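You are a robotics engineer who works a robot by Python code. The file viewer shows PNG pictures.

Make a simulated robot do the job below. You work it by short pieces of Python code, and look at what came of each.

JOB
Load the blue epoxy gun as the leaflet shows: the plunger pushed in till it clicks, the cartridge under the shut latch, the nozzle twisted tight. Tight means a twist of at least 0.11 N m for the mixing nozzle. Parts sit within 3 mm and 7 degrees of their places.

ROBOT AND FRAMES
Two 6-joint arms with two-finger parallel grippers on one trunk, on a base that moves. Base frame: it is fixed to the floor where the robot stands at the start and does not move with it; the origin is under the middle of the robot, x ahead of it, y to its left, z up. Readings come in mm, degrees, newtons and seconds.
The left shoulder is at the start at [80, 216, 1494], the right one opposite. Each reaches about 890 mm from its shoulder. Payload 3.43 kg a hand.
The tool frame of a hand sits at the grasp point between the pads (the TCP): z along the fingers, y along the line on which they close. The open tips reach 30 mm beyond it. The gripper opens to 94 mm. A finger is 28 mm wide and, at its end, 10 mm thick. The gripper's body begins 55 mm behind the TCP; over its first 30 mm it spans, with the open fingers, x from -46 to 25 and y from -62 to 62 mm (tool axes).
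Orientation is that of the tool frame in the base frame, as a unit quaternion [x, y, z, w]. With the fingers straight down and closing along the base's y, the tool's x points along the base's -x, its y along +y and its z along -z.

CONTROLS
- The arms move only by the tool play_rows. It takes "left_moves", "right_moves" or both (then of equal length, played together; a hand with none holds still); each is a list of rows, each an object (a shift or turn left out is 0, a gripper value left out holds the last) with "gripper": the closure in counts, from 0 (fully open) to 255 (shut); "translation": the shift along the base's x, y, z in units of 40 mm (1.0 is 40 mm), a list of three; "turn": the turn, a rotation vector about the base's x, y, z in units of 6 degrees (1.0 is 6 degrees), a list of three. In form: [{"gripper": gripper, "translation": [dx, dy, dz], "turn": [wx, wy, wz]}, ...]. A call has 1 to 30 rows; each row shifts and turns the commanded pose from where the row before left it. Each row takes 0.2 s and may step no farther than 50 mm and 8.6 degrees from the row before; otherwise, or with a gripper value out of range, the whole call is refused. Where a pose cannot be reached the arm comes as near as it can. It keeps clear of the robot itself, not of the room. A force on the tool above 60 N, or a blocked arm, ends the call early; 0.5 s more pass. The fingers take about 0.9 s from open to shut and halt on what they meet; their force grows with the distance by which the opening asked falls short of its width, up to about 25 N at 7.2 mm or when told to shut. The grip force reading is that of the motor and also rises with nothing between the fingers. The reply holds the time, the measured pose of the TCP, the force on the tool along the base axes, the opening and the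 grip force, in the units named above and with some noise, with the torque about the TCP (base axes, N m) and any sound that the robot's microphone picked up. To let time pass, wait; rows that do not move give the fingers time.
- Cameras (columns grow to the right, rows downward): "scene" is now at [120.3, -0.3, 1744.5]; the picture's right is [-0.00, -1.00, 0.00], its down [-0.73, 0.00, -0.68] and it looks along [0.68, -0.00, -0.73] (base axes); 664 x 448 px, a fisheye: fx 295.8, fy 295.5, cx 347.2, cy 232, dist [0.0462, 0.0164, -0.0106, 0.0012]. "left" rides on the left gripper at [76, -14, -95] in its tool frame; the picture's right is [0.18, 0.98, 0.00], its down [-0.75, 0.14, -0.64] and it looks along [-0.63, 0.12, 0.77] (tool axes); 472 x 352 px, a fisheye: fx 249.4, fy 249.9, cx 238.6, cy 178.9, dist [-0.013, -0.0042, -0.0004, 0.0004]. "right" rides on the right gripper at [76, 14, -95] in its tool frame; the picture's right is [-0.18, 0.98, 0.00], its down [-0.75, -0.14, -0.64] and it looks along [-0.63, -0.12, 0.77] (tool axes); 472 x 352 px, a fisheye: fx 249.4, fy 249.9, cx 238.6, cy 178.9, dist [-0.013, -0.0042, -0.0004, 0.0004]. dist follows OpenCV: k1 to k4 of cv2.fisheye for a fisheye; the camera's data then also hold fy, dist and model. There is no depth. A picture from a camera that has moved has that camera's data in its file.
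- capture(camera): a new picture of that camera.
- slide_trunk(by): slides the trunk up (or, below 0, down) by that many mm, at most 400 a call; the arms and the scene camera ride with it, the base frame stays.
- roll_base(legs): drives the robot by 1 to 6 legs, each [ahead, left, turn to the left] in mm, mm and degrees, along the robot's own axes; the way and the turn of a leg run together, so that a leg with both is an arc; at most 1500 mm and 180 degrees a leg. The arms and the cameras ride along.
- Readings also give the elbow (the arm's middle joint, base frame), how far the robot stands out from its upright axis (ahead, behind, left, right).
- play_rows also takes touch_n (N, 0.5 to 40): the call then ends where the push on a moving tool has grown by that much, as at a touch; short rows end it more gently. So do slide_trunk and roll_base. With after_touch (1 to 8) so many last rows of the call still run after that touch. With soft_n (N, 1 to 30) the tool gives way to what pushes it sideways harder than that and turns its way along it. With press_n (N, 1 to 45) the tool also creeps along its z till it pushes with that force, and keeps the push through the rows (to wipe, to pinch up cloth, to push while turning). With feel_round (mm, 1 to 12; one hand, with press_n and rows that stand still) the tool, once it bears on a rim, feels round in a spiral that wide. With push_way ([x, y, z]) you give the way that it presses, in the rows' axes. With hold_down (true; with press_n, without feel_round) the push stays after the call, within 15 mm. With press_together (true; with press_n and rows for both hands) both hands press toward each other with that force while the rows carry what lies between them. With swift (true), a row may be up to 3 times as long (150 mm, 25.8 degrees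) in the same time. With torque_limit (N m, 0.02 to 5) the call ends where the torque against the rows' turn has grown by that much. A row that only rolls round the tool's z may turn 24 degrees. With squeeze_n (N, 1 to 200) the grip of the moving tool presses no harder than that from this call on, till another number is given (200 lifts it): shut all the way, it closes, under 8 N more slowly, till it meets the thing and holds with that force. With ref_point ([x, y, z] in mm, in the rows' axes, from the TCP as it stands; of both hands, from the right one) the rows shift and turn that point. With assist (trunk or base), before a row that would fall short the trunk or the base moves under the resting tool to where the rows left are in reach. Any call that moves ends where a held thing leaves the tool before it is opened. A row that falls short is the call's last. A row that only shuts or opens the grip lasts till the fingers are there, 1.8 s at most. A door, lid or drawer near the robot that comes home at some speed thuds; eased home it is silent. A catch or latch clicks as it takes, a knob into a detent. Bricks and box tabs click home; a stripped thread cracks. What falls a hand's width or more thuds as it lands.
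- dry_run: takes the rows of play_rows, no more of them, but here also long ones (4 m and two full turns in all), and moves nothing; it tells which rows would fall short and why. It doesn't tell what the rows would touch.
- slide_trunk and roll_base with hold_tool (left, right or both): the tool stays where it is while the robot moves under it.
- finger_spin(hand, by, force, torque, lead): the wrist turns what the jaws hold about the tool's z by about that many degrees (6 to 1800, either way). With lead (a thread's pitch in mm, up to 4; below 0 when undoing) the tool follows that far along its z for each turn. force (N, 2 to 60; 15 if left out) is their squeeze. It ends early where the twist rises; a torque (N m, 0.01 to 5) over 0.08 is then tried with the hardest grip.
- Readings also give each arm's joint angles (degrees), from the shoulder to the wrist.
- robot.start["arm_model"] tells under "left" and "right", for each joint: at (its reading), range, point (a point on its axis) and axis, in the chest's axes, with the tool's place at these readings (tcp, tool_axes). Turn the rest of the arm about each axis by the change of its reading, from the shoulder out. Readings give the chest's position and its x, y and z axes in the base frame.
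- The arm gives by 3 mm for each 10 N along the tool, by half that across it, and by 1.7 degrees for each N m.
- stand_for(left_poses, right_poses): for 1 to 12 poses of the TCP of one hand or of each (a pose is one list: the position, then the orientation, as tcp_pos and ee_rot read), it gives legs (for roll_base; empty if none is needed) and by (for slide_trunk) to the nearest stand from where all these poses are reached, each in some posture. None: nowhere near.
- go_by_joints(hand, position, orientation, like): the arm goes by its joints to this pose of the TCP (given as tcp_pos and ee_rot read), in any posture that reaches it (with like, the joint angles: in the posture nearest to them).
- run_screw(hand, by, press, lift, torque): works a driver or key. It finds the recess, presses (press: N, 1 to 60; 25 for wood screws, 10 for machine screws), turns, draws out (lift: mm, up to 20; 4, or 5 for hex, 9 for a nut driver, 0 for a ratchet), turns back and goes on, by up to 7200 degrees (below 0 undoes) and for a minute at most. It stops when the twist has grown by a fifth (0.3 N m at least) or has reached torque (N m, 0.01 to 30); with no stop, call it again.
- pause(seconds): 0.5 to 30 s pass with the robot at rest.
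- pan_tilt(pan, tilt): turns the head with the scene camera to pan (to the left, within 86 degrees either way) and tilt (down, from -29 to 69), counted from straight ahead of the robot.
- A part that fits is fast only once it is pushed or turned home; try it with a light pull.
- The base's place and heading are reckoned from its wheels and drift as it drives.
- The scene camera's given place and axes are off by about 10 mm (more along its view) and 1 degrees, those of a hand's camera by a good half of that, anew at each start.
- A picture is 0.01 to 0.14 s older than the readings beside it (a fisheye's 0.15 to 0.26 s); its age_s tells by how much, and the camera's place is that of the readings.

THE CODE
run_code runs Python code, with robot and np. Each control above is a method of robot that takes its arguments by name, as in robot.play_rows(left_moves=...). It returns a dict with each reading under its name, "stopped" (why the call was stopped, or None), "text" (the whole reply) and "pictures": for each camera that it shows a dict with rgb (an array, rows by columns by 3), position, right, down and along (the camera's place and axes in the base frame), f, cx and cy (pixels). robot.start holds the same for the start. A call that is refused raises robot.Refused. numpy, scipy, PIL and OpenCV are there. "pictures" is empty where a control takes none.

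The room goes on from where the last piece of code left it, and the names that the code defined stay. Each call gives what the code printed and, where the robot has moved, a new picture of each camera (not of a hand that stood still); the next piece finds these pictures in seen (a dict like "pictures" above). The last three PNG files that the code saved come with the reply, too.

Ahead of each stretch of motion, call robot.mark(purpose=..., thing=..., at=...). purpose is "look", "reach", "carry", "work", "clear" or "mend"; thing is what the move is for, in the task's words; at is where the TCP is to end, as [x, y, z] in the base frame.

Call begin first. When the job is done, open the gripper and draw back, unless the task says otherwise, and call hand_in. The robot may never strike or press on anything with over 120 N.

Request:
begin()

```text
The code runs in /workdir/runs/start0.
t: 0.0
left_tcp_pos: [605.3, 203.9, 1052.4]
left_ee_rot: [0.0, 1.0, 0.0, 0.0]
left_ft_force: [0.2, 0.6, 0.2]
left_wrist_torque: [0.0, 0.0, -0.02]
left_opening: 93.6
left_grasp_force: 0.2
left_joint angles: [-1.4, 29.6, 0.0, 78.1, 0.0, -107.7, 1.4]
left_elbow: [293.5, 213.3, 1199.4]
right_tcp_pos: [493.6, -227.0, 1031.4]
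right_ee_rot: [0.001, 1.0, 0.0, 0.001]
right_ft_force: [-0.5, 0.1, -0.7]
right_wrist_torque: [0.01, -0.01, 0.01]
right_opening: 94.0
right_grasp_force: 0.1
right_joint angles: [1.7, 11.2, 0.0, 102.1, 0.0, -113.3, -1.7]
right_elbow: [186.9, -216.8, 1146.3]
trunk travel left (down, up): [-825.0, 15.0]
robot x, y, heading: [0.5, -0.1, -0.1]
stands out: [651.0, 332.0, 304.0, 305.0]
chest position: [1.8, 0.6, 1493.0]
chest axes: [[1.0, 0.0, -0.0003], [0.0, 1.0, 0.0], [0.0003, 0.0, 1.0]]
head pan, tilt: [-0.1, 47.1]
at 0 s; pictures: scene, right, left
```

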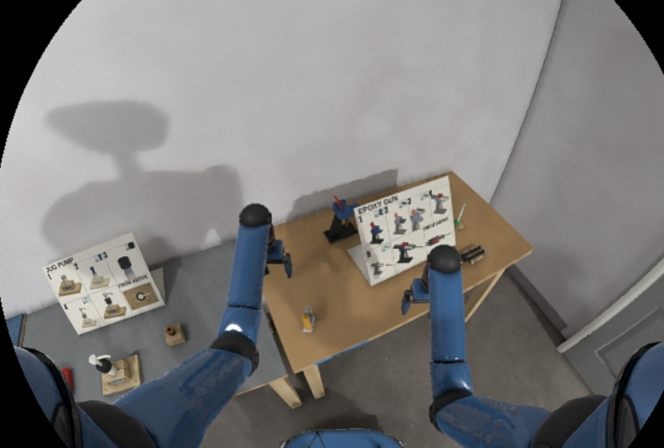

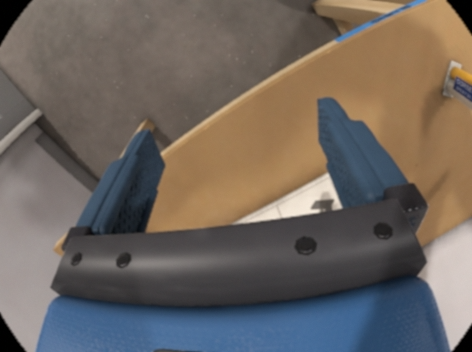

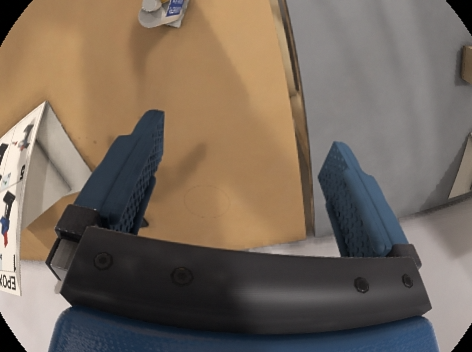

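```python
from PIL import Image
import cv2, json
s=robot.start
print(s.keys())
print(s['text'])
for k,v in s['pictures'].items():
    print(k,{a:(b if a!='rgb' else b.shape) for a,b in v.items()})
print(s['arm_model'])
def crop(p,box,z,name):
    im=Image.fromarray(p['rgb']).crop(box)
    im=im.resize((im.width*z,im.height*z),Image.BICUBIC); im.save(name)
p=s['pictures']['scene']
crop(p,(300,160,520,310),6,'a.png')
crop(p,(345,170,465,290),9,'b.png')
```

```text
dict_keys(['stopped', 'text', 't', 'left_tcp_pos', 'left_ee_rot', 'left_ft_force', 'left_wrist_torque', 'left_opening', 'left_grasp_force', 'left_joint angles', 'left_elbow', 'right_tcp_pos', 'right_ee_rot', 'right_ft_force', 'right_wrist_torque', 'right_opening', 'right_grasp_force', 'right_joint angles', 'right_elbow', 'trunk travel left (down, up)', 'robot x, y, heading', 'stands out', 'chest position', 'chest axes', 'head pan, tilt', 'pictures', 'arm_model'])
t: 0.0
left_tcp_pos: [605.3, 203.9, 1052.4]
left_ee_rot: [0.0, 1.0, 0.0, 0.0]
left_ft_force: [0.2, 0.6, 0.2]
left_wrist_torque: [0.0, 0.0, -0.02]
left_opening: 93.6
left_grasp_force: 0.2
left_joint angles: [-1.4, 29.6, 0.0, 78.1, 0.0, -107.7, 1.4]
left_elbow: [293.5, 213.3, 1199.4]
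right_tcp_pos: [493.6, -227.0, 1031.4]
right_ee_rot: [0.001, 1.0, 0.0, 0.001]
right_ft_force: [-0.5, 0.1, -0.7]
right_wrist_torque: [0.01, -0.01, 0.01]
right_opening: 94.0
right_grasp_force: 0.1
right_joint angles: [1.7, 11.2, 0.0, 102.1, 0.0, -113.3, -1.7]
right_elbow: [186.9, -216.8, 1146.3]
trunk travel left (down, up): [-825.0, 15.0]
robot x, y, heading: [0.5, -0.1, -0.1]
stands out: [651.0, 332.0, 304.0, 305.0]
chest position: [1.8, 0.6, 1493.0]
chest axes: [[1.0, 0.0, -0.0003], [0.0, 1.0, 0.0], [0.0003, 0.0, 1.0]]
head pan, tilt: [-0.1, 47.1]
scene {'position': array([ 1.2030e+02, -3.0000e-01,  1.7445e+03]), 'right': array([-0.0021, -1.    ,  0.    ]), 'down': array([-0.7331,  0.0015, -0.6801]), 'along': array([ 0.6801, -0.0014, -0.7331]), 'f': 295.8, 'cx': 347.2, 'cy': 232.0, 'fy': 295.5, 'dist': array([ 0.0462,  0.0164, -0.0106,  0.0012]), 'model': 'fisheye', 'age_s': 0.169, 'rgb': (448, 664, 3)}
right {'position': array([ 416.2, -213.7, 1126.3]), 'right': array([ 1.843e-01,  9.829e-01, -9.000e-04]), 'down': array([ 0.754 , -0.1408,  0.6415]), 'along': array([ 0.6304, -0.1189, -0.767 ]), 'f': 249.4, 'cx': 238.6, 'cy': 178.9, 'fy': 249.9, 'dist': array([-0.013 , -0.0042, -0.0004,  0.0004]), 'model': 'fisheye', 'age_s': 0.228, 'rgb': (352, 472, 3)}
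left {'position': array([ 527.9,  189.4, 1147.3]), 'right': array([-1.837e-01,  9.830e-01,  8.000e-04]), 'down': array([0.7515, 0.1399, 0.6447]), 'along': array([ 0.6337,  0.119 , -0.7644]), 'f': 249.4, 'cx': 238.6, 'cy': 178.9, 'fy': 249.9, 'dist': array([-0.013 , -0.0042, -0.0004,  0.0004]), 'model': 'fisheye', 'age_s': 0.167, 'rgb': (352, 472, 3)}
{'left': {'at': [-1.37, 29.58, 0.0, 78.09, 0.0, -107.67, 1.37], 'range': [[-107.0, 107.0], [-66.0, 124.0], [0.0, 0.0], [2.0, 147.0], [-164.0, 164.0], [-115.0, 115.0], [-172.0, 172.0]], 'point': [[79.6, 215.6, 102.1], [79.6, 215.6, 0.2], [133.3, 214.4, -94.3], [290.7, 210.6, -296.7], [398.7, 208.0, -301.1], [604.4, 203.1, -235.5], [604.4, 203.1, -305.5]], 'axis': [[-0.0003, 0.0, 1.0], [-0.0239, -0.9997, 0.0], [0.0, 0.0, 0.0], [-0.0239, -0.9997, 0.0], [-0.9525, 0.0228, -0.3037], [-0.0239, -0.9997, 0.0], [-0.0003, 0.0, 1.0]], 'slides': [False, False, False, False, False, False, False], 'tcp': [604.5, 203.1, -440.5], 'tool_axes': [[-1.0, 0.0, -0.0003], [0.0, 1.0, 0.0], [0.0003, 0.0, -1.0]]}, 'right': {'at': [1.66, 11.18, 0.0, 102.08, 0.0, -113.25, -1.66], 'range': [[-107.0, 107.0], [-66.0, 124.0], [0.0, 0.0], [2.0, 147.0], [-164.0, 164.0], [-115.0, 115.0], [-172.0, 172.0]], 'point': [[79.6, -215.6, 102.1], [79.6, -215.6, 0.2], [100.7, -216.2, -106.4], [186.2, -218.7, -348.1], [294.2, -221.8, -342.0], [492.4, -227.6, -256.7], [492.5, -227.6, -326.7]], 'axis': [[0.0003, 0.0, -1.0], [-0.029, -0.9996, 0.0], [0.0, 0.0, 0.0], [-0.029, -0.9996, 0.0], [0.9183, -0.0267, 0.395], [-0.029, -0.9996, 0.0], [0.0003, -0.0001, -1.0]], 'slides': [False, False, False, False, False, False, False], 'tcp': [492.5, -227.6, -461.7], 'tool_axes': [[-1.0, 0.0001, -0.0003], [0.0001, 1.0, -0.0001], [0.0003, -0.0001, -1.0]]}}
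at 0 s; pictures: a.png, b.png
```

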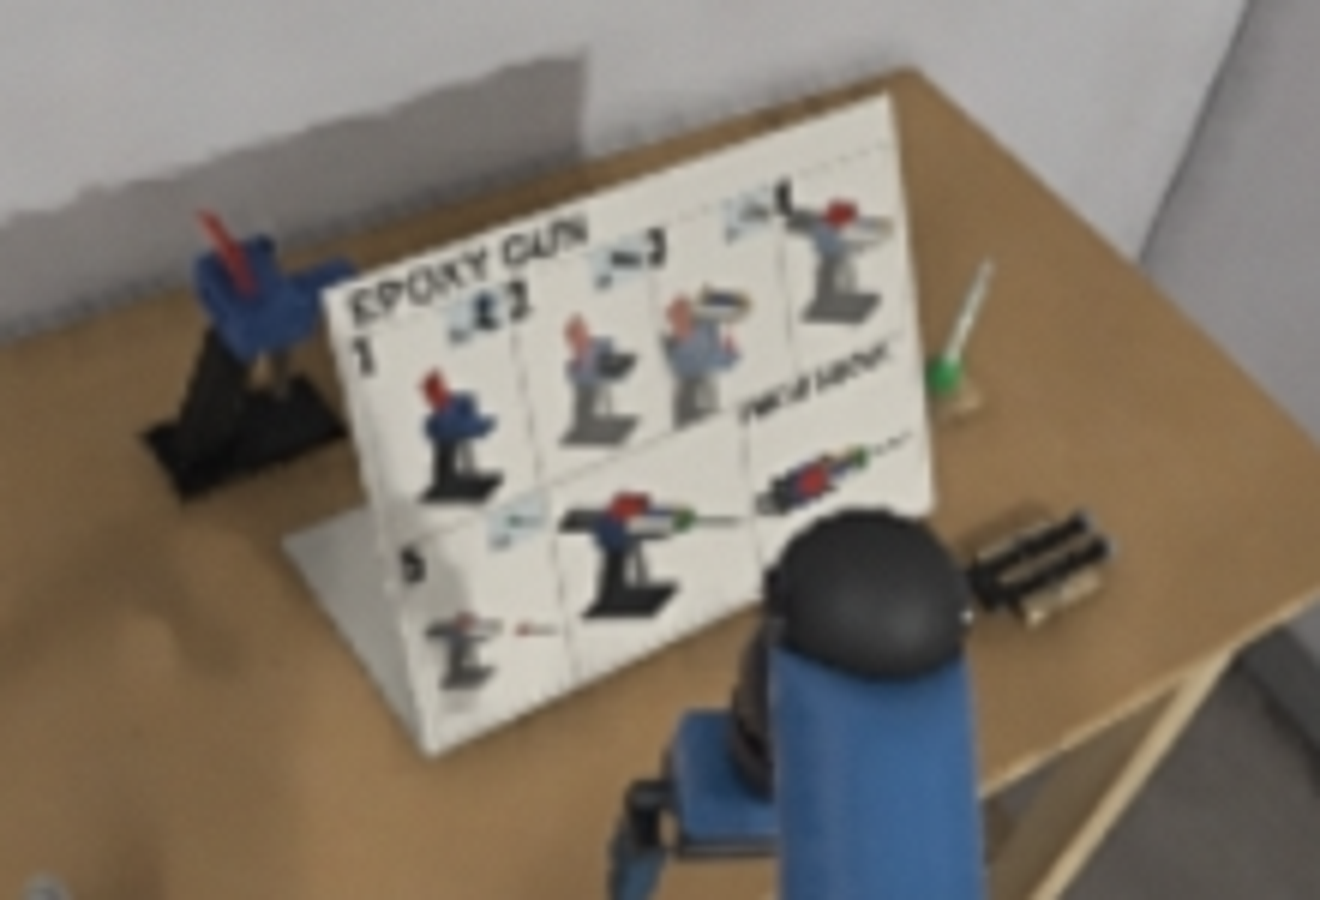

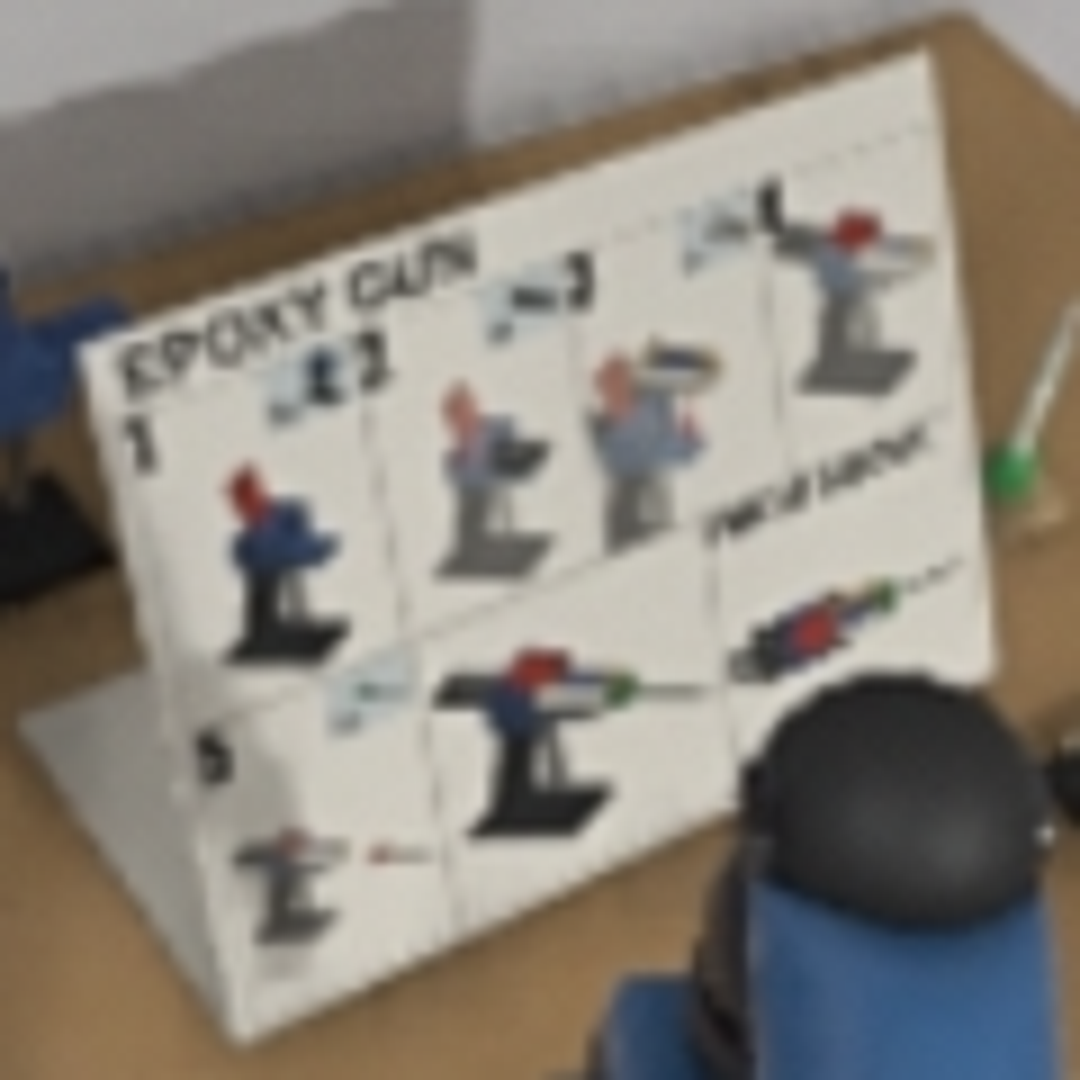

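```python
from scipy.spatial.transform import Rotation as Rot
np.set_printoptions(precision=1,suppress=True)
def K(p): return np.array([[p['f'],0,p['cx']],[0,p['fy'],p['cy']],[0,0,1.]])
def Rc(p): return np.array([p['right'],p['down'],p['along']]).T
def ray(p,uv):
    x=(uv[0]-p['cx'])/p['f']; y=(uv[1]-p['cy'])/p['fy']
    td=np.hypot(x,y); k=p['dist']; t=td
    for i in range(20):
        f=t*(1+k[0]*t**2+k[1]*t**4+k[2]*t**6+k[3]*t**8)-td
        df=1+3*k[0]*t**2+5*k[1]*t**4+7*k[2]*t**6+9*k[3]*t**8
        t-=f/df
    d=np.array([np.sin(t)*x/max(td,1e-9),np.sin(t)*y/max(td,1e-9),np.cos(t)])
    d=Rc(p)@d
    return d/np.linalg.norm(d)
def proj(p,X):
    X=np.asarray(X,float)
    c=(X-p['position'])@Rc(p)
    r=np.hypot(c[...,0],c[...,1]); t=np.arctan2(r,c[...,2]); k=p['dist']
    td=t*(1+k[0]*t**2+k[1]*t**4+k[2]*t**6+k[3]*t**8)
    r=np.maximum(r,1e-9)
    return np.stack([p['cx']+p['f']*td*c[...,0]/r,p['cy']+p['fy']*td*c[...,1]/r],-1)
def onz(p,uv,z):
    d=ray(p,uv); return p['position']+d*(z-p['position'][2])/d[2]
def tri(*obs):
    A=np.zeros((3,3));b=np.zeros(3)
    for p,uv in obs:
        d=ray(p,uv);M=np.eye(3)-np.outer(d,d);A+=M;b+=M@p['position']
    X=np.linalg.solve(A,b)
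    return X,[np.round(proj(p,X)-np.array(uv),1) for p,uv in obs]
S0=s['pictures']
def avg(cam,n=6):
    ps=[robot.capture(camera=cam)['pictures'][cam] for i in range(n)]
    p=dict(ps[-1]); p['rgb']=np.clip(np.mean([q['rgb'].astype(float) for q in ps],0)+.5,0,255).astype(np.uint8)
    return p
def crop(p,box,z,name,grid=True,gamma=1.0):
    from PIL import ImageDraw
    a=p['rgb']
    if gamma!=1: a=(255*(a/255.)**gamma).astype(np.uint8)
    im=Image.fromarray(a).crop(box)
    im=im.resize((im.width*z,im.height*z),Image.BICUBIC)
    if grid:
        d=ImageDraw.Draw(im); st=10 if z>=5 else 20
        for u in range((box[0]//st+1)*st,box[2],st):
            x=(u-box[0]+.5)*z; d.line([(x,0),(x,8)],fill=(255,255,0)); d.text((x+2,8),str(u),fill=(255,255,0))
        for v in range((box[1]//st+1)*st,box[3],st):
            y=(v-box[1]+.5)*z; d.line([(0,y),(8,y)],fill=(255,255,0)); d.text((10,y-5),str(v),fill=(255,255,0))
    im.save(name)
P0=avg('scene');L0=avg('left');R0=avg('right')
crop(P0,(230,160,550,410),4,'a.png')
crop(L0,(0,0,472,352),2,'b.png')
crop(R0,(0,0,472,352),2,'c.png')
```

```text
at 0 s; pictures: a.png, b.png, c.png
```

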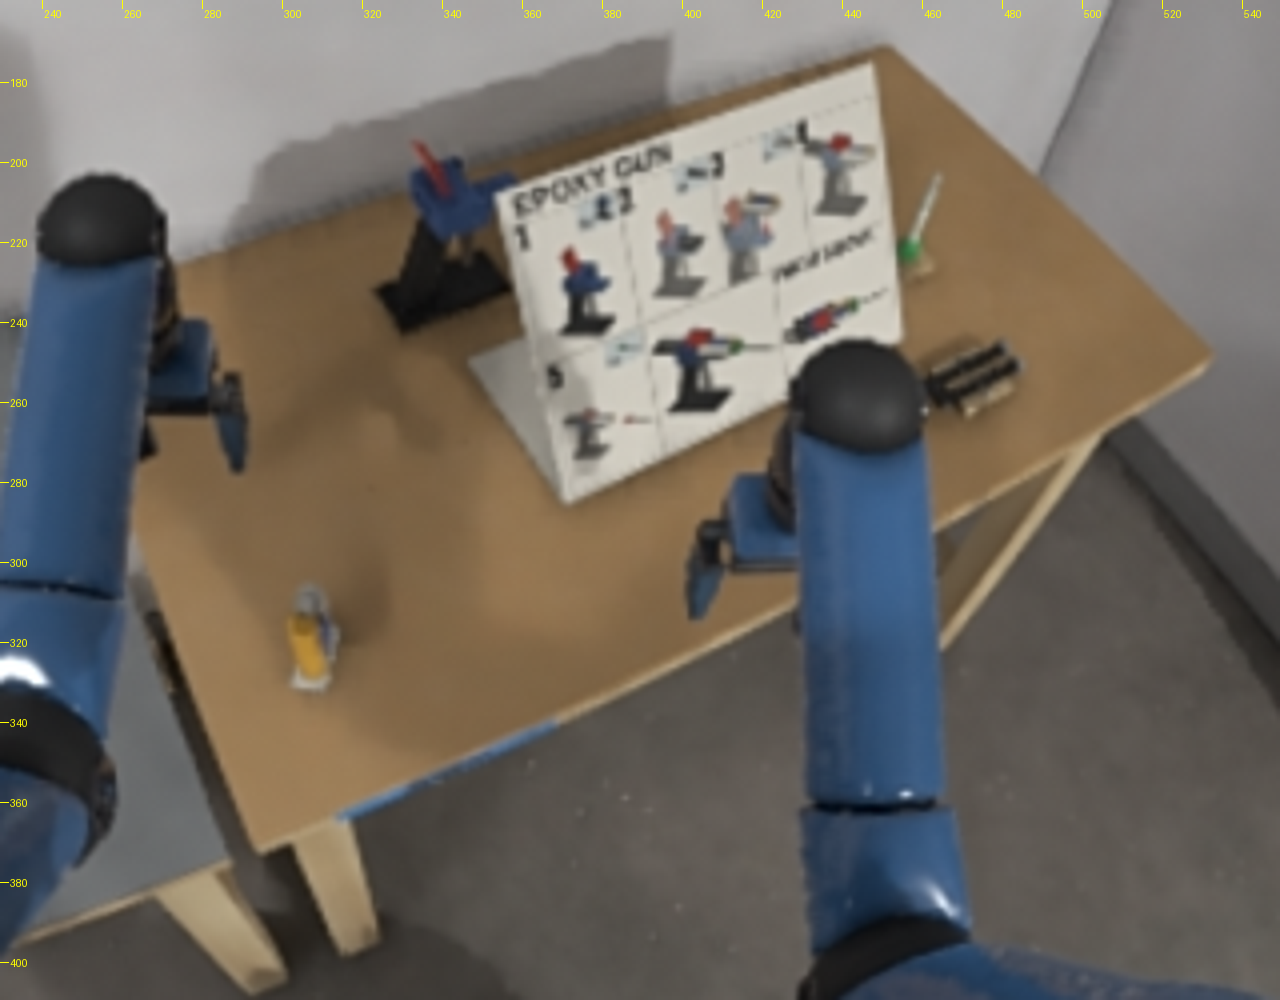

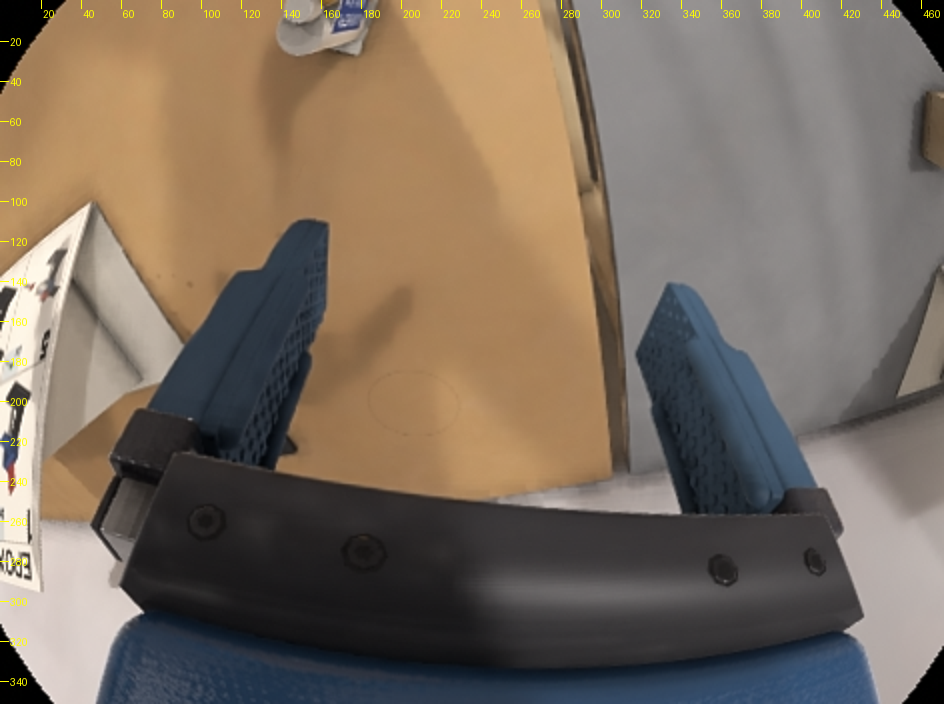

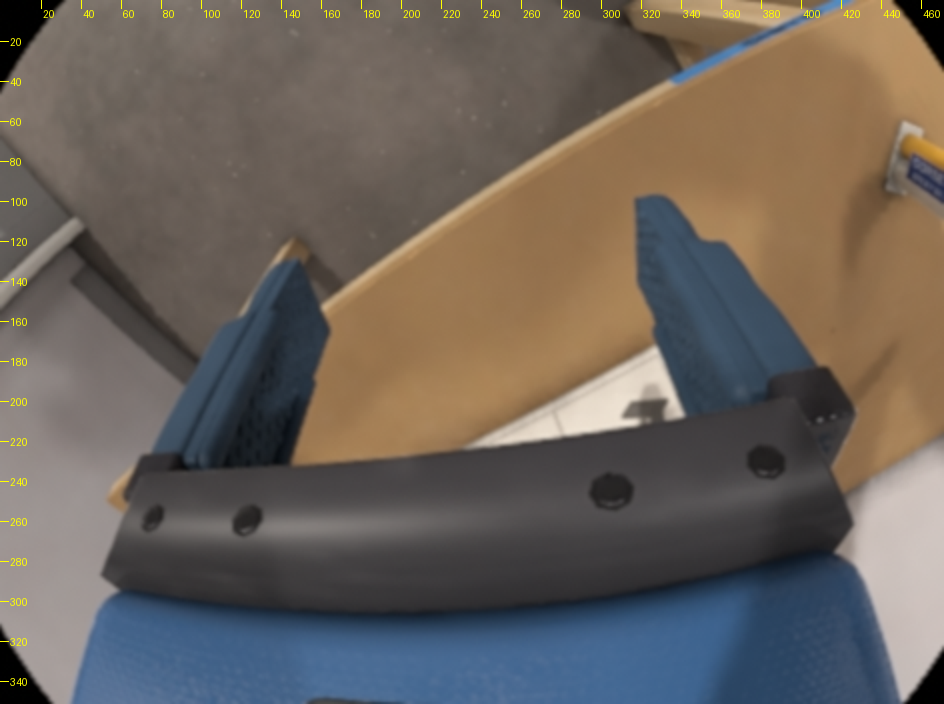

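```python
print(tri((P0,(371,284.5)),(L0,(45,100.5))))
print(tri((P0,(353,207)),(L0,(20,294))))
print('gun base',tri((P0,(323,232.5)),(L0,(148,225))))
print('tape',tri((P0,(368,340)),(R0,(335,39))))
for z in (780,800,820):
  print(z)
  for n,uv in dict(c1=(294,372),c2=(533,248),c3=(451,170.5),l1=(371,284.5),l2=(455,243),l3=(346,249),g1=(323,232.5),g2=(330,242),g3=(349,222),noz=(459,226),pl=(473,256),dec=(307,330)).items():
    print(n,onz(P0,uv,z))
```

```text
(array([676.9, -83.8, 861.1]), [array([-0.3,  2.3]), array([-1.5,  5.3])])
(array([ 814.5,  -27.3, 1098.7]), [array([2.2, 3.2]), array([4.5, 9. ])])
gun base (array([920.8,  89.7, 864.8]), [array([1.4, 2.4]), array([2.3, 5.4])])
tape (array([492.2, -79.7, 781.9]), [array([2.4, 4.6]), array([ 7. , 10.4])])
780
c1 [393.  172.4 780. ]
c2 [ 909.4 -884.5  780. ]
c3 [1505.7 -611.2  780. ]
l1 [738.6 -93.3 780. ]
l2 [ 947.  -483.4  780. ]
l3 [917.    3.1 780. ]
g1 [1012.3  105.5  780. ]
g2 [956.3  72.2 780. ]
g3 [1077.8  -10.5  780. ]
noz [1052.7 -531.2  780. ]
pl [ 871.3 -549.5  780. ]
dec [547.1 139.5 780. ]
800
c1 [387.3 168.8 800. ]
c2 [ 893.1 -866.2  800. ]
c3 [1477.  -598.6  800. ]
l1 [725.7 -91.4 800. ]
l2 [ 929.9 -473.3  800. ]
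l3 [900.5   3.1 800. ]
g1 [993.8 103.3 800. ]
g2 [938.9  70.7 800. ]
g3 [1057.9  -10.3  800. ]
noz [1033.4 -520.2  800. ]
pl [ 855.7 -538.1  800. ]
dec [538.2 136.6 800. ]
820
c1 [381.7 165.2 820. ]
c2 [ 876.7 -847.8  820. ]
c3 [1448.3 -585.9  820. ]
l1 [712.9 -89.5 820. ]
l2 [ 912.7 -463.3  820. ]
l3 [883.9   3.  820. ]
g1 [975.3 101.1 820. ]
g2 [921.6  69.2 820. ]
g3 [1038.1  -10.1  820. ]
noz [1014.1 -509.1  820. ]
pl [ 840.1 -526.7  820. ]
dec [529.4 133.7 820. ]
at 0 s; pictures: none, as the robot has not moved
```

```python
zt=860
c1=onz(P0,(294,372),zt);c2=onz(P0,(533,248),zt);c3=onz(P0,(451,170.5),zt)
U=(c2-c1)/np.linalg.norm(c2-c1);V=np.array([-U[1],U[0],0])
print(c1,c2,c3,np.degrees(np.arctan2(V[1],V[0])))
def uv(X): X=np.asarray(X,float); return np.array([(X-c1)@U,(X-c1)@V,X[2]])
for n,q in dict(c2=(533,248),c3=(451,170.5),l1=(371,284.5),l2=(455,243),l3=(346,249),g1=(323,232.5),g2=(330,242),g3=(349,222),noz=(459,226),pl=(473,256),dec=(307,330)).items():
    print(n,uv(onz(P0,q,zt)))
for n,q in dict(f1=(316,398),f2=(324,394),wall1=(506,268),wall2=(550,318),wall3=(560,350)).items(): print(n,uv(onz(P0,q,0)))
print('leg r top',uv(onz(P0,(503,268),zt-60)),'leg l top',uv(onz(P0,(310,367),zt-60)))
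print('robot',uv([0,0,0]),uv(s['left_tcp_pos']),uv(s['right_tcp_pos']))
print(tri((P0,(307,306)),(L0,(145,24))))
print(tri((P0,(302,330)),(R0,(452,60))))
crop(P0,(0,0,664,448),2,'a.png',gamma=.8)
```

```text
[370.4 158.  860. ] [ 844.  -811.2  860. ] [1390.8 -560.6  860. ] 26.04248096379816
c2 [1078.7   -0.   860. ]
c3 [1093.7  601.3  860. ]
l1 [358.  177.8 860. ]
l2 [763.3 192.5 860. ]
l3 [350.4 363.6 860. ]
g1 [304.4 483.3 860. ]
g2 [309.3 423.8 860. ]
g3 [426.4 490.6 860. ]
noz [845.3 260.3 860. ]
pl [787.4 103.4 860. ]
dec [ 89.1 113.7 860. ]
f1 [25.1 89.5  0. ]
f2 [75.9 92.1  0. ]
wall1 [1693.4  263.6    0. ]
wall2 [1689.4 -252.6   -0. ]
wall3 [1566.9 -473.3   -0. ]
leg r top [918.8  14.9 800. ] leg l top [ 51.4  14.7 800. ]
robot [ -20.6 -402.2    0. ] [  61.9  231.2 1052.4] [ 400.   -58.3 1031.4]
(array([550.2, 120.4, 952.1]), [array([-0.,  0.]), array([-0.1,  0.1])])
(array([519.8, 150. , 792.2]), [array([1. , 5.7]), array([ 3.3, 10.9])])
at 0 s; pictures: a.png
```

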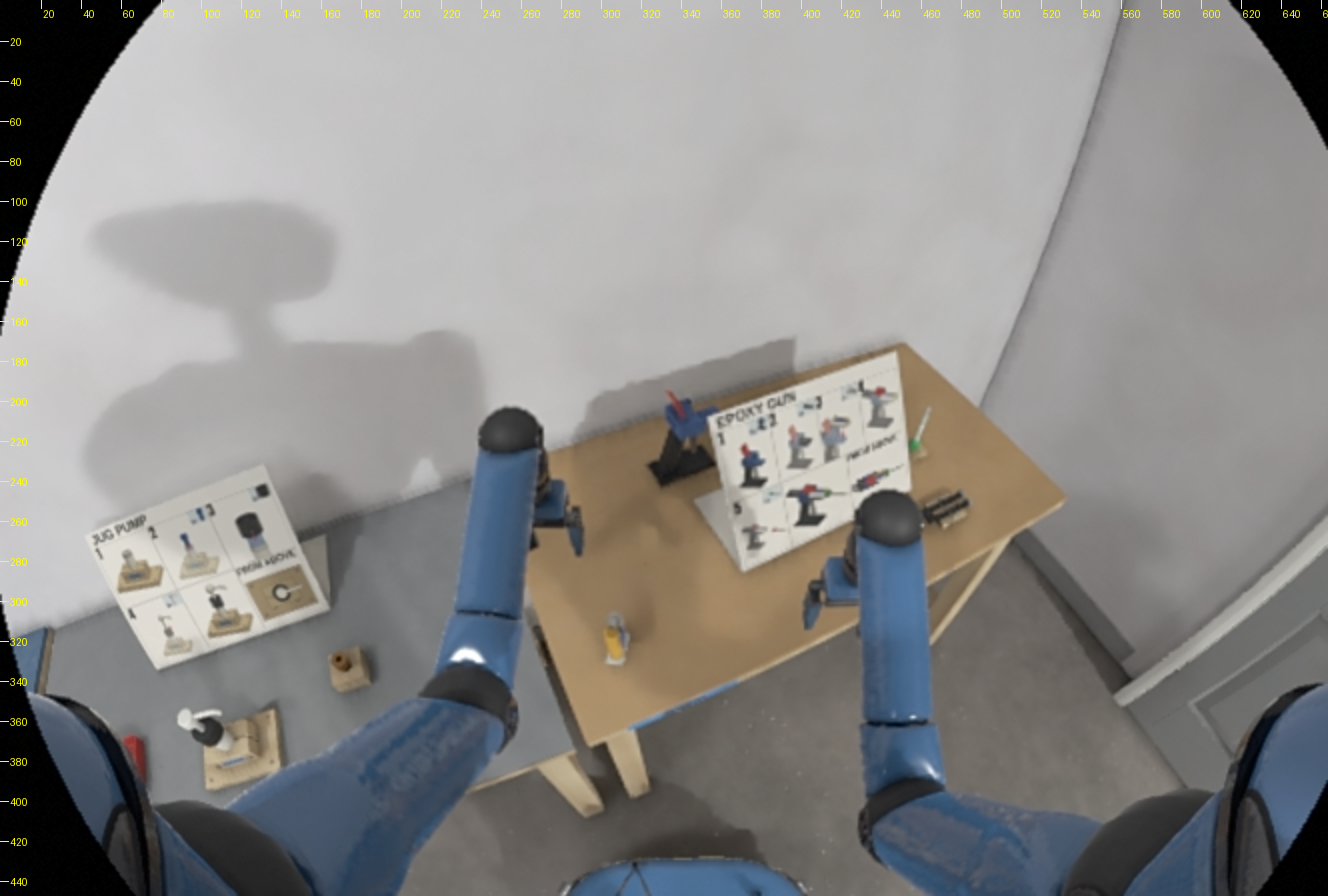

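```python
def XY(u,v,z): return np.array([*(c1+u*U+v*V)[:2],z])
def leg_to(r,xy,head):
    x,y,h=r['robot x, y, heading']
    th=np.radians(head-h); D=np.array(xy[:2])-[x,y]
    a=-np.radians(h)-th/2
    d=np.array([[np.cos(a),-np.sin(a)],[np.sin(a),np.cos(a)]])@D/np.sinc(th/2/np.pi)
    return [float(d[0]),float(d[1]),float(head-h)]
lg=leg_to(s,XY(490,-430,0),26);print(lg,XY(490,-430,0))
robot.mark(purpose='reach',thing='plunger',at=XY(717,64,1031).tolist())
r=robot.roll_base(legs=[lg]);print(r['text'])
P1=avg('scene');crop(P1,(200,170,520,420),4,'a.png')
```

```text
[88.85255084175179, -507.8201195040067, 26.1] [ 199.2 -471.     0. ]
t: 2.9
left_tcp_pos: [646.1, -11.8, 1052.3]
left_ee_rot: [-0.24, 0.971, 0.001, -0.001]
left_ft_force: [1.4, -0.9, -0.1]
left_wrist_torque: [0.02, 0.04, -0.02]
left_opening: 93.6
left_grasp_force: 0.0
left_joint angles: [-1.4, 29.6, 0.0, 78.1, 0.0, -107.7, 1.4]
left_elbow: [363.5, -152.3, 1197.7]
right_tcp_pos: [748.3, -444.9, 1029.7]
right_ee_rot: [-0.24, 0.971, 0.0, -0.001]
right_ft_force: [-0.9, -0.1, -0.5]
right_wrist_torque: [0.01, -0.01, -0.01]
right_opening: 94.0
right_grasp_force: 0.1
right_joint angles: [1.7, 11.2, 0.0, 102.0, 0.0, -113.2, -1.7]
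right_elbow: [472.0, -577.9, 1146.1]
trunk travel left (down, up): [-825.0, 15.0]
robot x, y, heading: [203.2, -468.4, 27.6]
stands out: [652.0, 345.0, 355.0, 349.0]
chest position: [206.1, -472.9, 1492.6]
chest axes: [[0.8847, 0.4661, -0.0011], [-0.4661, 0.8847, 0.0025], [0.0022, -0.0016, 1.0]]
head pan, tilt: [-0.1, 47.1]
at 3 s; pictures: scene, right, left, a.png
```

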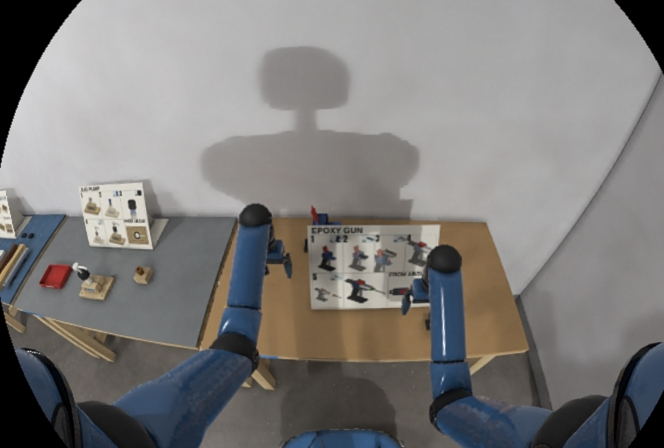

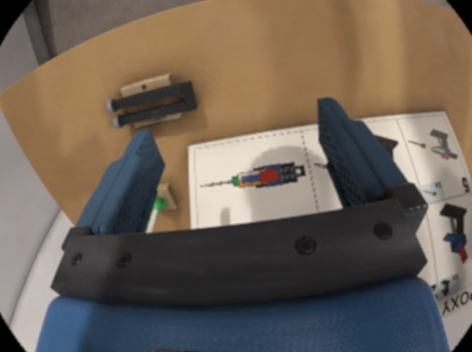

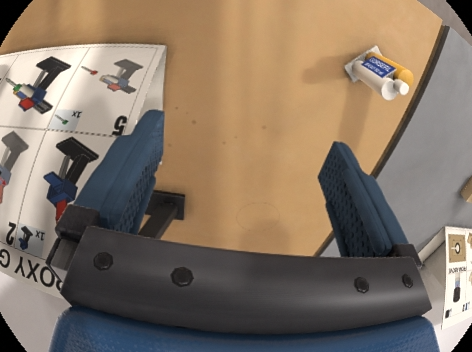

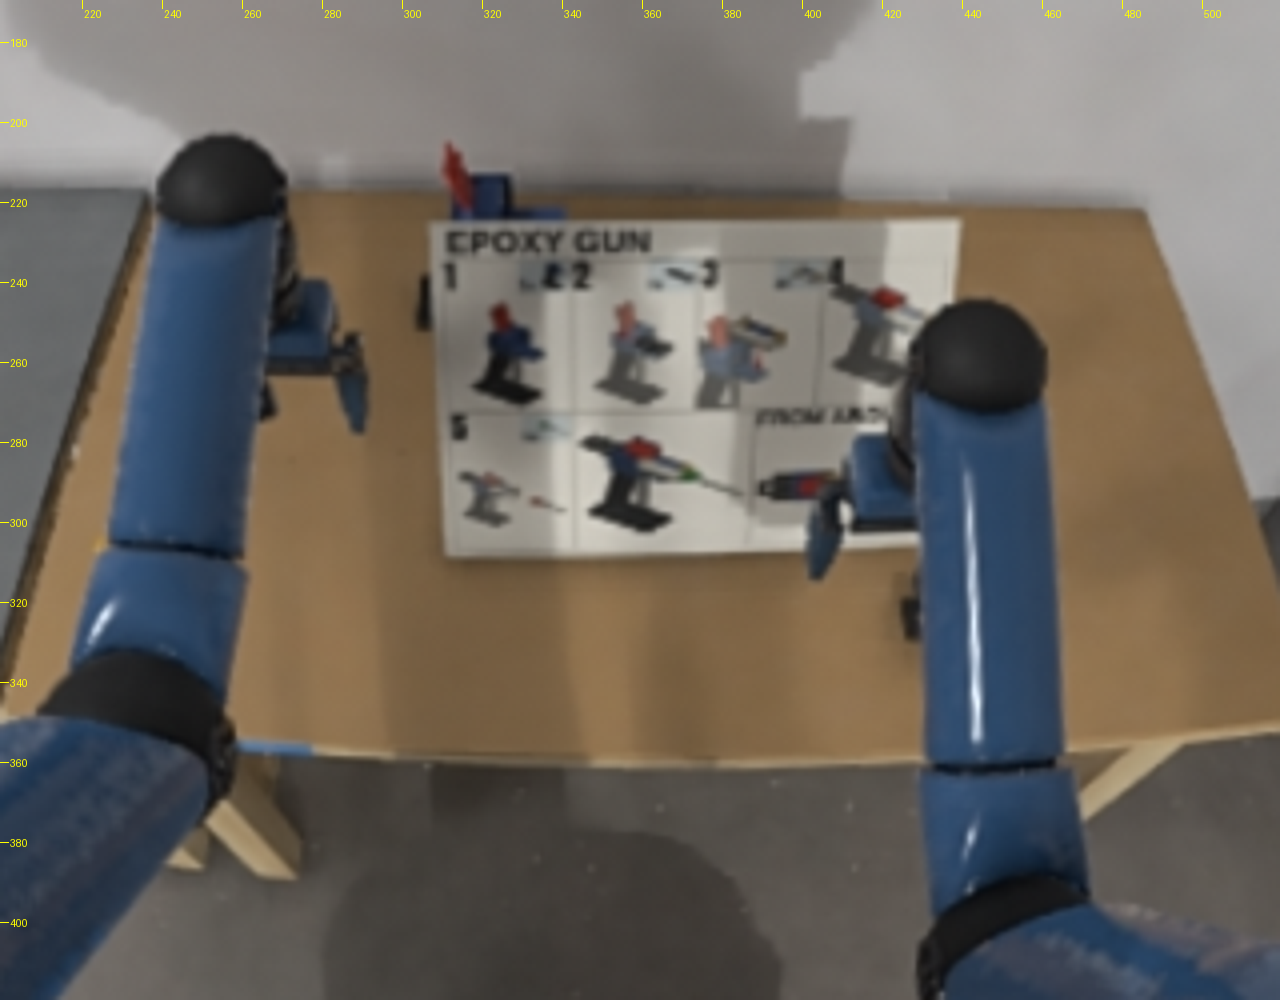

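```python
L1=avg('left');R1=avg('right')
def cropr(p,box,z,name,gamma=1.):
    # crop, turned by 180 deg; ticks give source pixels
    from PIL import ImageDraw
    a=p['rgb']
    if gamma!=1: a=(255*(a/255.)**gamma).astype(np.uint8)
    im=Image.fromarray(a).crop(box)
    im=im.resize((im.width*z,im.height*z),Image.BICUBIC).rotate(180)
    d=ImageDraw.Draw(im); st=10 if z>=5 else 20
    for u in range((box[0]//st+1)*st,box[2],st):
        x=im.width-(u-box[0]+.5)*z; d.line([(x,0),(x,8)],fill=(255,0,255)); d.text((x+2,8),str(u),fill=(255,0,255))
    for v in range((box[1]//st+1)*st,box[3],st):
        y=im.height-(v-box[1]+.5)*z; d.line([(0,y),(8,y)],fill=(255,0,255)); d.text((10,y-5),str(v),fill=(255,0,255))
    im.save(name)
cropr(L1,(0,30,200,310),5,'a.png')
crop(R1,(90,55,330,240),6,'b.png',gamma=.8)
crop(L1,(0,30,200,310),5,'c.png')
```

```text
at 3 s; pictures: a.png, b.png, c.png
```

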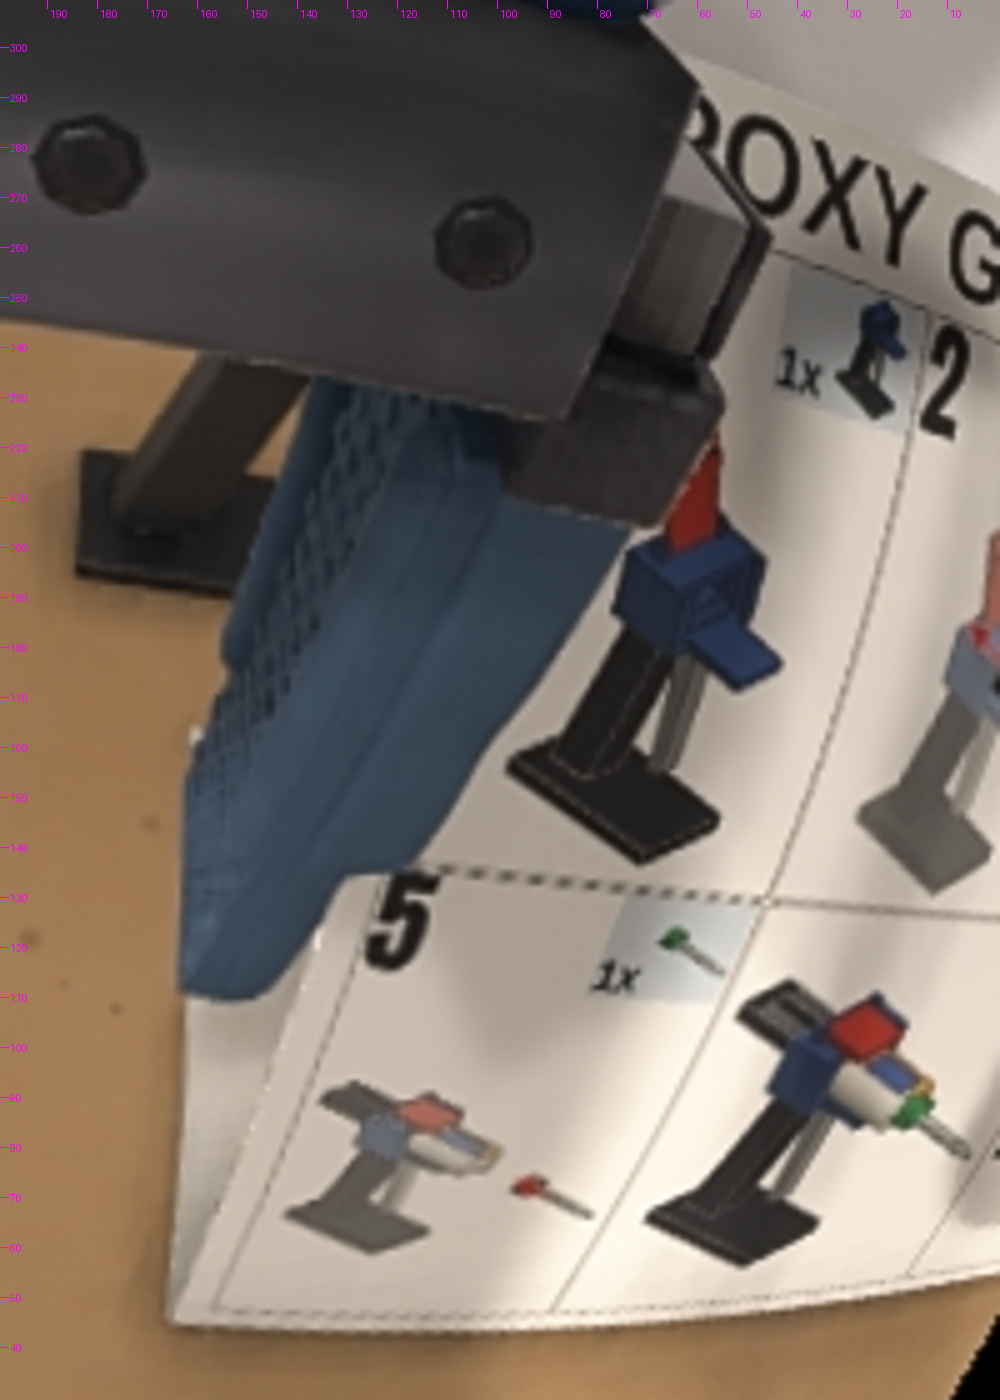

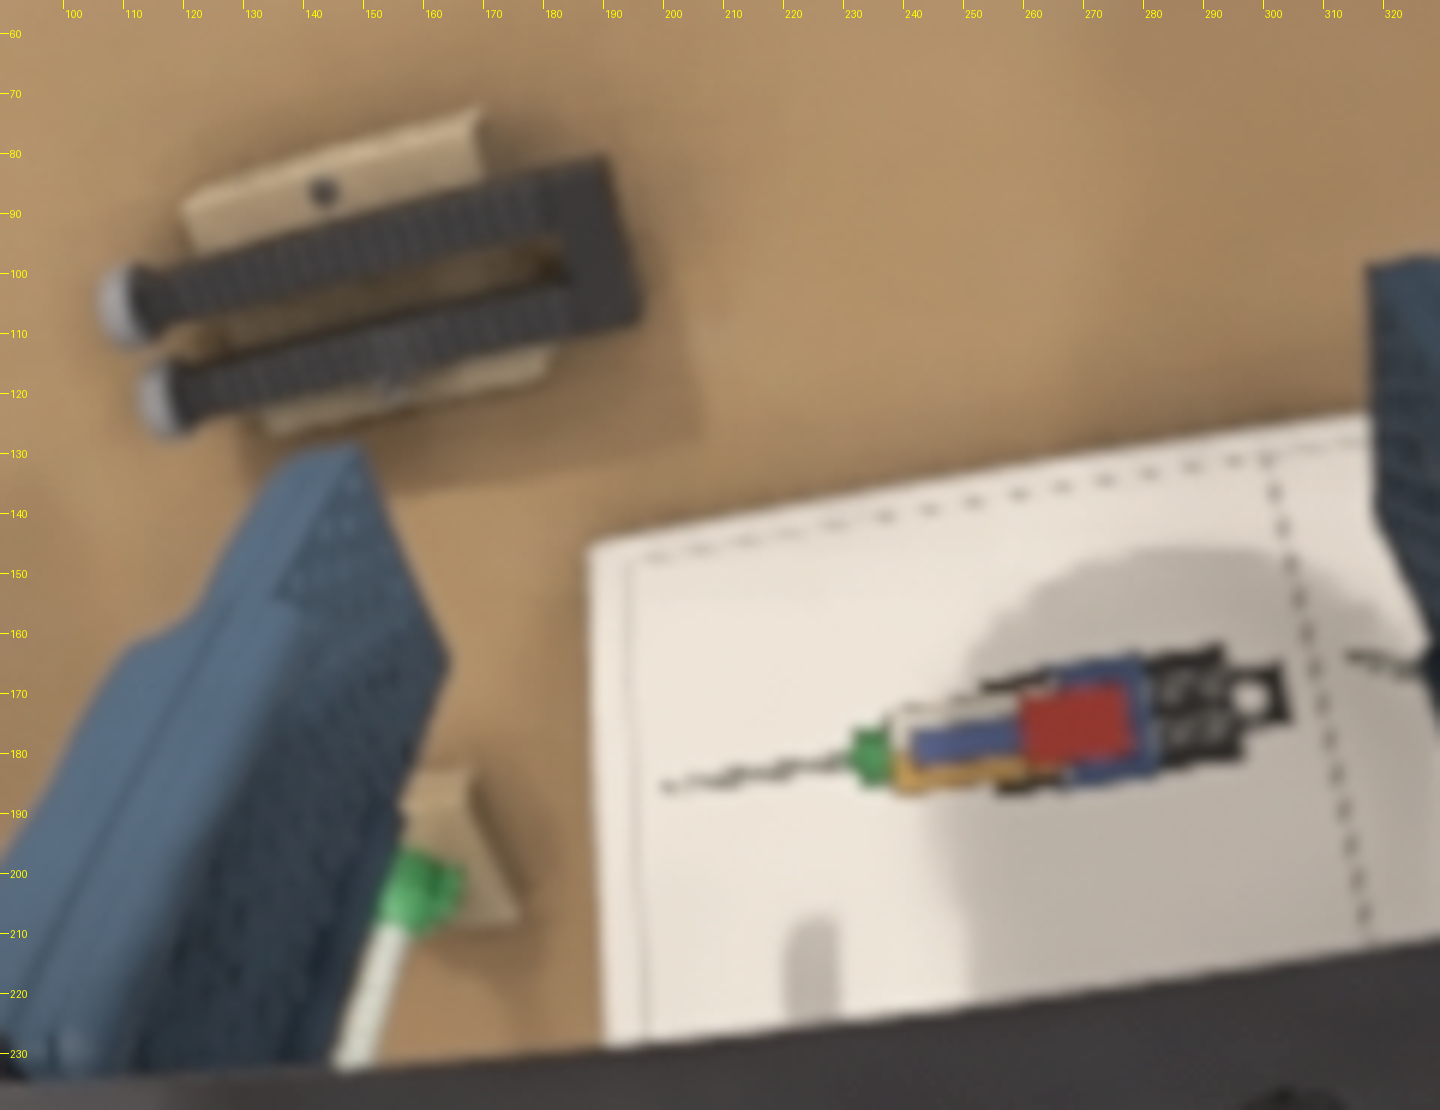

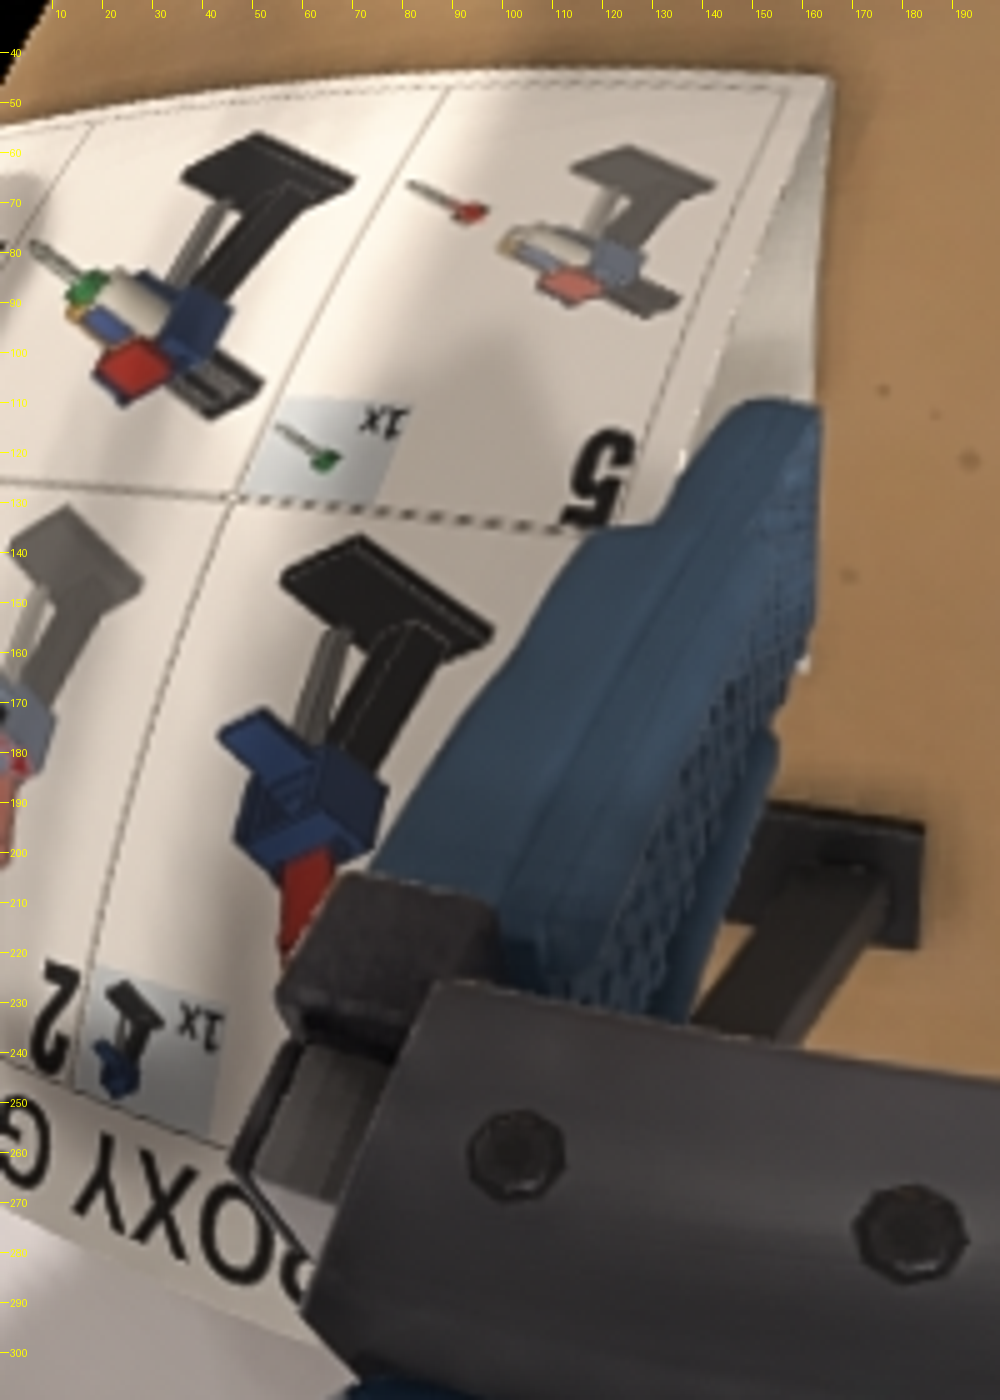

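```python
def T(*o):
    X,e=tri(*o); print(X,uv(X),e); return X
T((P1,(311,309)),(L1,(166,45)))
T((R1,(445.5,112)),(L1,(166,45)))
T((P1,(303.5,251.5)),(L1,(184,194)))
T((P1,(304.5,238.5)),(L1,(183,219)))
T((P0,(330,242)),(L1,(184,194)))
T((P0,(323,232.5)),(L1,(183,219)))
print('leaflet top l');T((P0,(353,207)),(P1,(306.5,225)))
print('leaflet top r');T((P0,(447.5,175)),(P1,(439.5,224.5)))
print('leaflet bot l');T((P0,(371,284.5)),(P1,(311,309)))
print('latch tip');T((P0,(333.5,195)),(P1,(311.5,205.5)))
print('corner');T((P0,(451,170.5)),(P1,(485,222)))
print('corner');T((P0,(533,248)),(P1,(528,351)))
print('noz');T((P0,(456.5,222)),(R1,(160,203)))
print('leaf br');T((P0,(455,243)),(R1,(187.5,145.5)))
crop(R1,(330,80,472,320),5,'a.png')
crop(P0,(315,185,375,250),14,'b.png',gamma=.7)
```

```text
[666.  -96.2 871.3] [358.2 153.9 871.3] [array([ 0.1, -0.1]), array([ 0.2, -0.2])]
[ 676.7 -103.2  824.3] [369.2 160.5 824.3] [array([-0.4,  1.8]), array([ 1. , -2.2])]
[847.6  44.9 878.6] [311.2 379.1 878.6] [array([1.1, 2.7]), array([1.7, 6.9])]
[913.9  81.6 866.3] [307.3 454.7 866.3] [array([1.8, 2.7]), array([3.1, 6.3])]
[952.1  74.3 769.1] [330.6 485.9 769.1] [array([-0.4,  2.4]), array([-2.9,  3.8])]
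[1007.   107.3  778.9] [325.1 549.7 778.9] [array([-0.5,  1. ]), array([-1.7,  1.4])]
leaflet top l
[ 803.9  -21.7 1115.5] [ 351.8  310.6 1115.5] [array([0.6, 1.6]), array([ 0. , -1.8])]
leaflet top r
[ 998.3 -380.3 1108.3] [ 759.3  327.8 1108.3] [array([0.2, 0.8]), array([ 0., -1.])]
leaflet bot l
[677.  -88.3 862.3] [355.9 167.4 862.3] [array([0.9, 2.1]), array([ 0.1, -2.4])]
latch tip
[ 929.2   46.  1062.6] [ 346.   452.8 1062.6] [array([0.3, 0.8]), array([ 0. , -0.9])]
corner
[1371.1 -553.9  869.7] [1079.   586.5  869.7] [array([0.2, 0.6]), array([ 0. , -0.7])]
corner
[ 854.2 -830.1  840.2] [1100.2    0.8  840.2] [array([0.6, 1. ]), array([-0.1, -1.5])]
noz
[1061.3 -517.   787. ] [909.8 324.4 787. ] [array([-0.3,  1.7]), array([-1.5,  3.6])]
leaf br
[ 915.3 -477.7  793.6] [810.4 210.5 793.6] [array([1.3, 3.5]), array([ 0.9, 10. ])]
at 3 s; pictures: a.png, b.png
```

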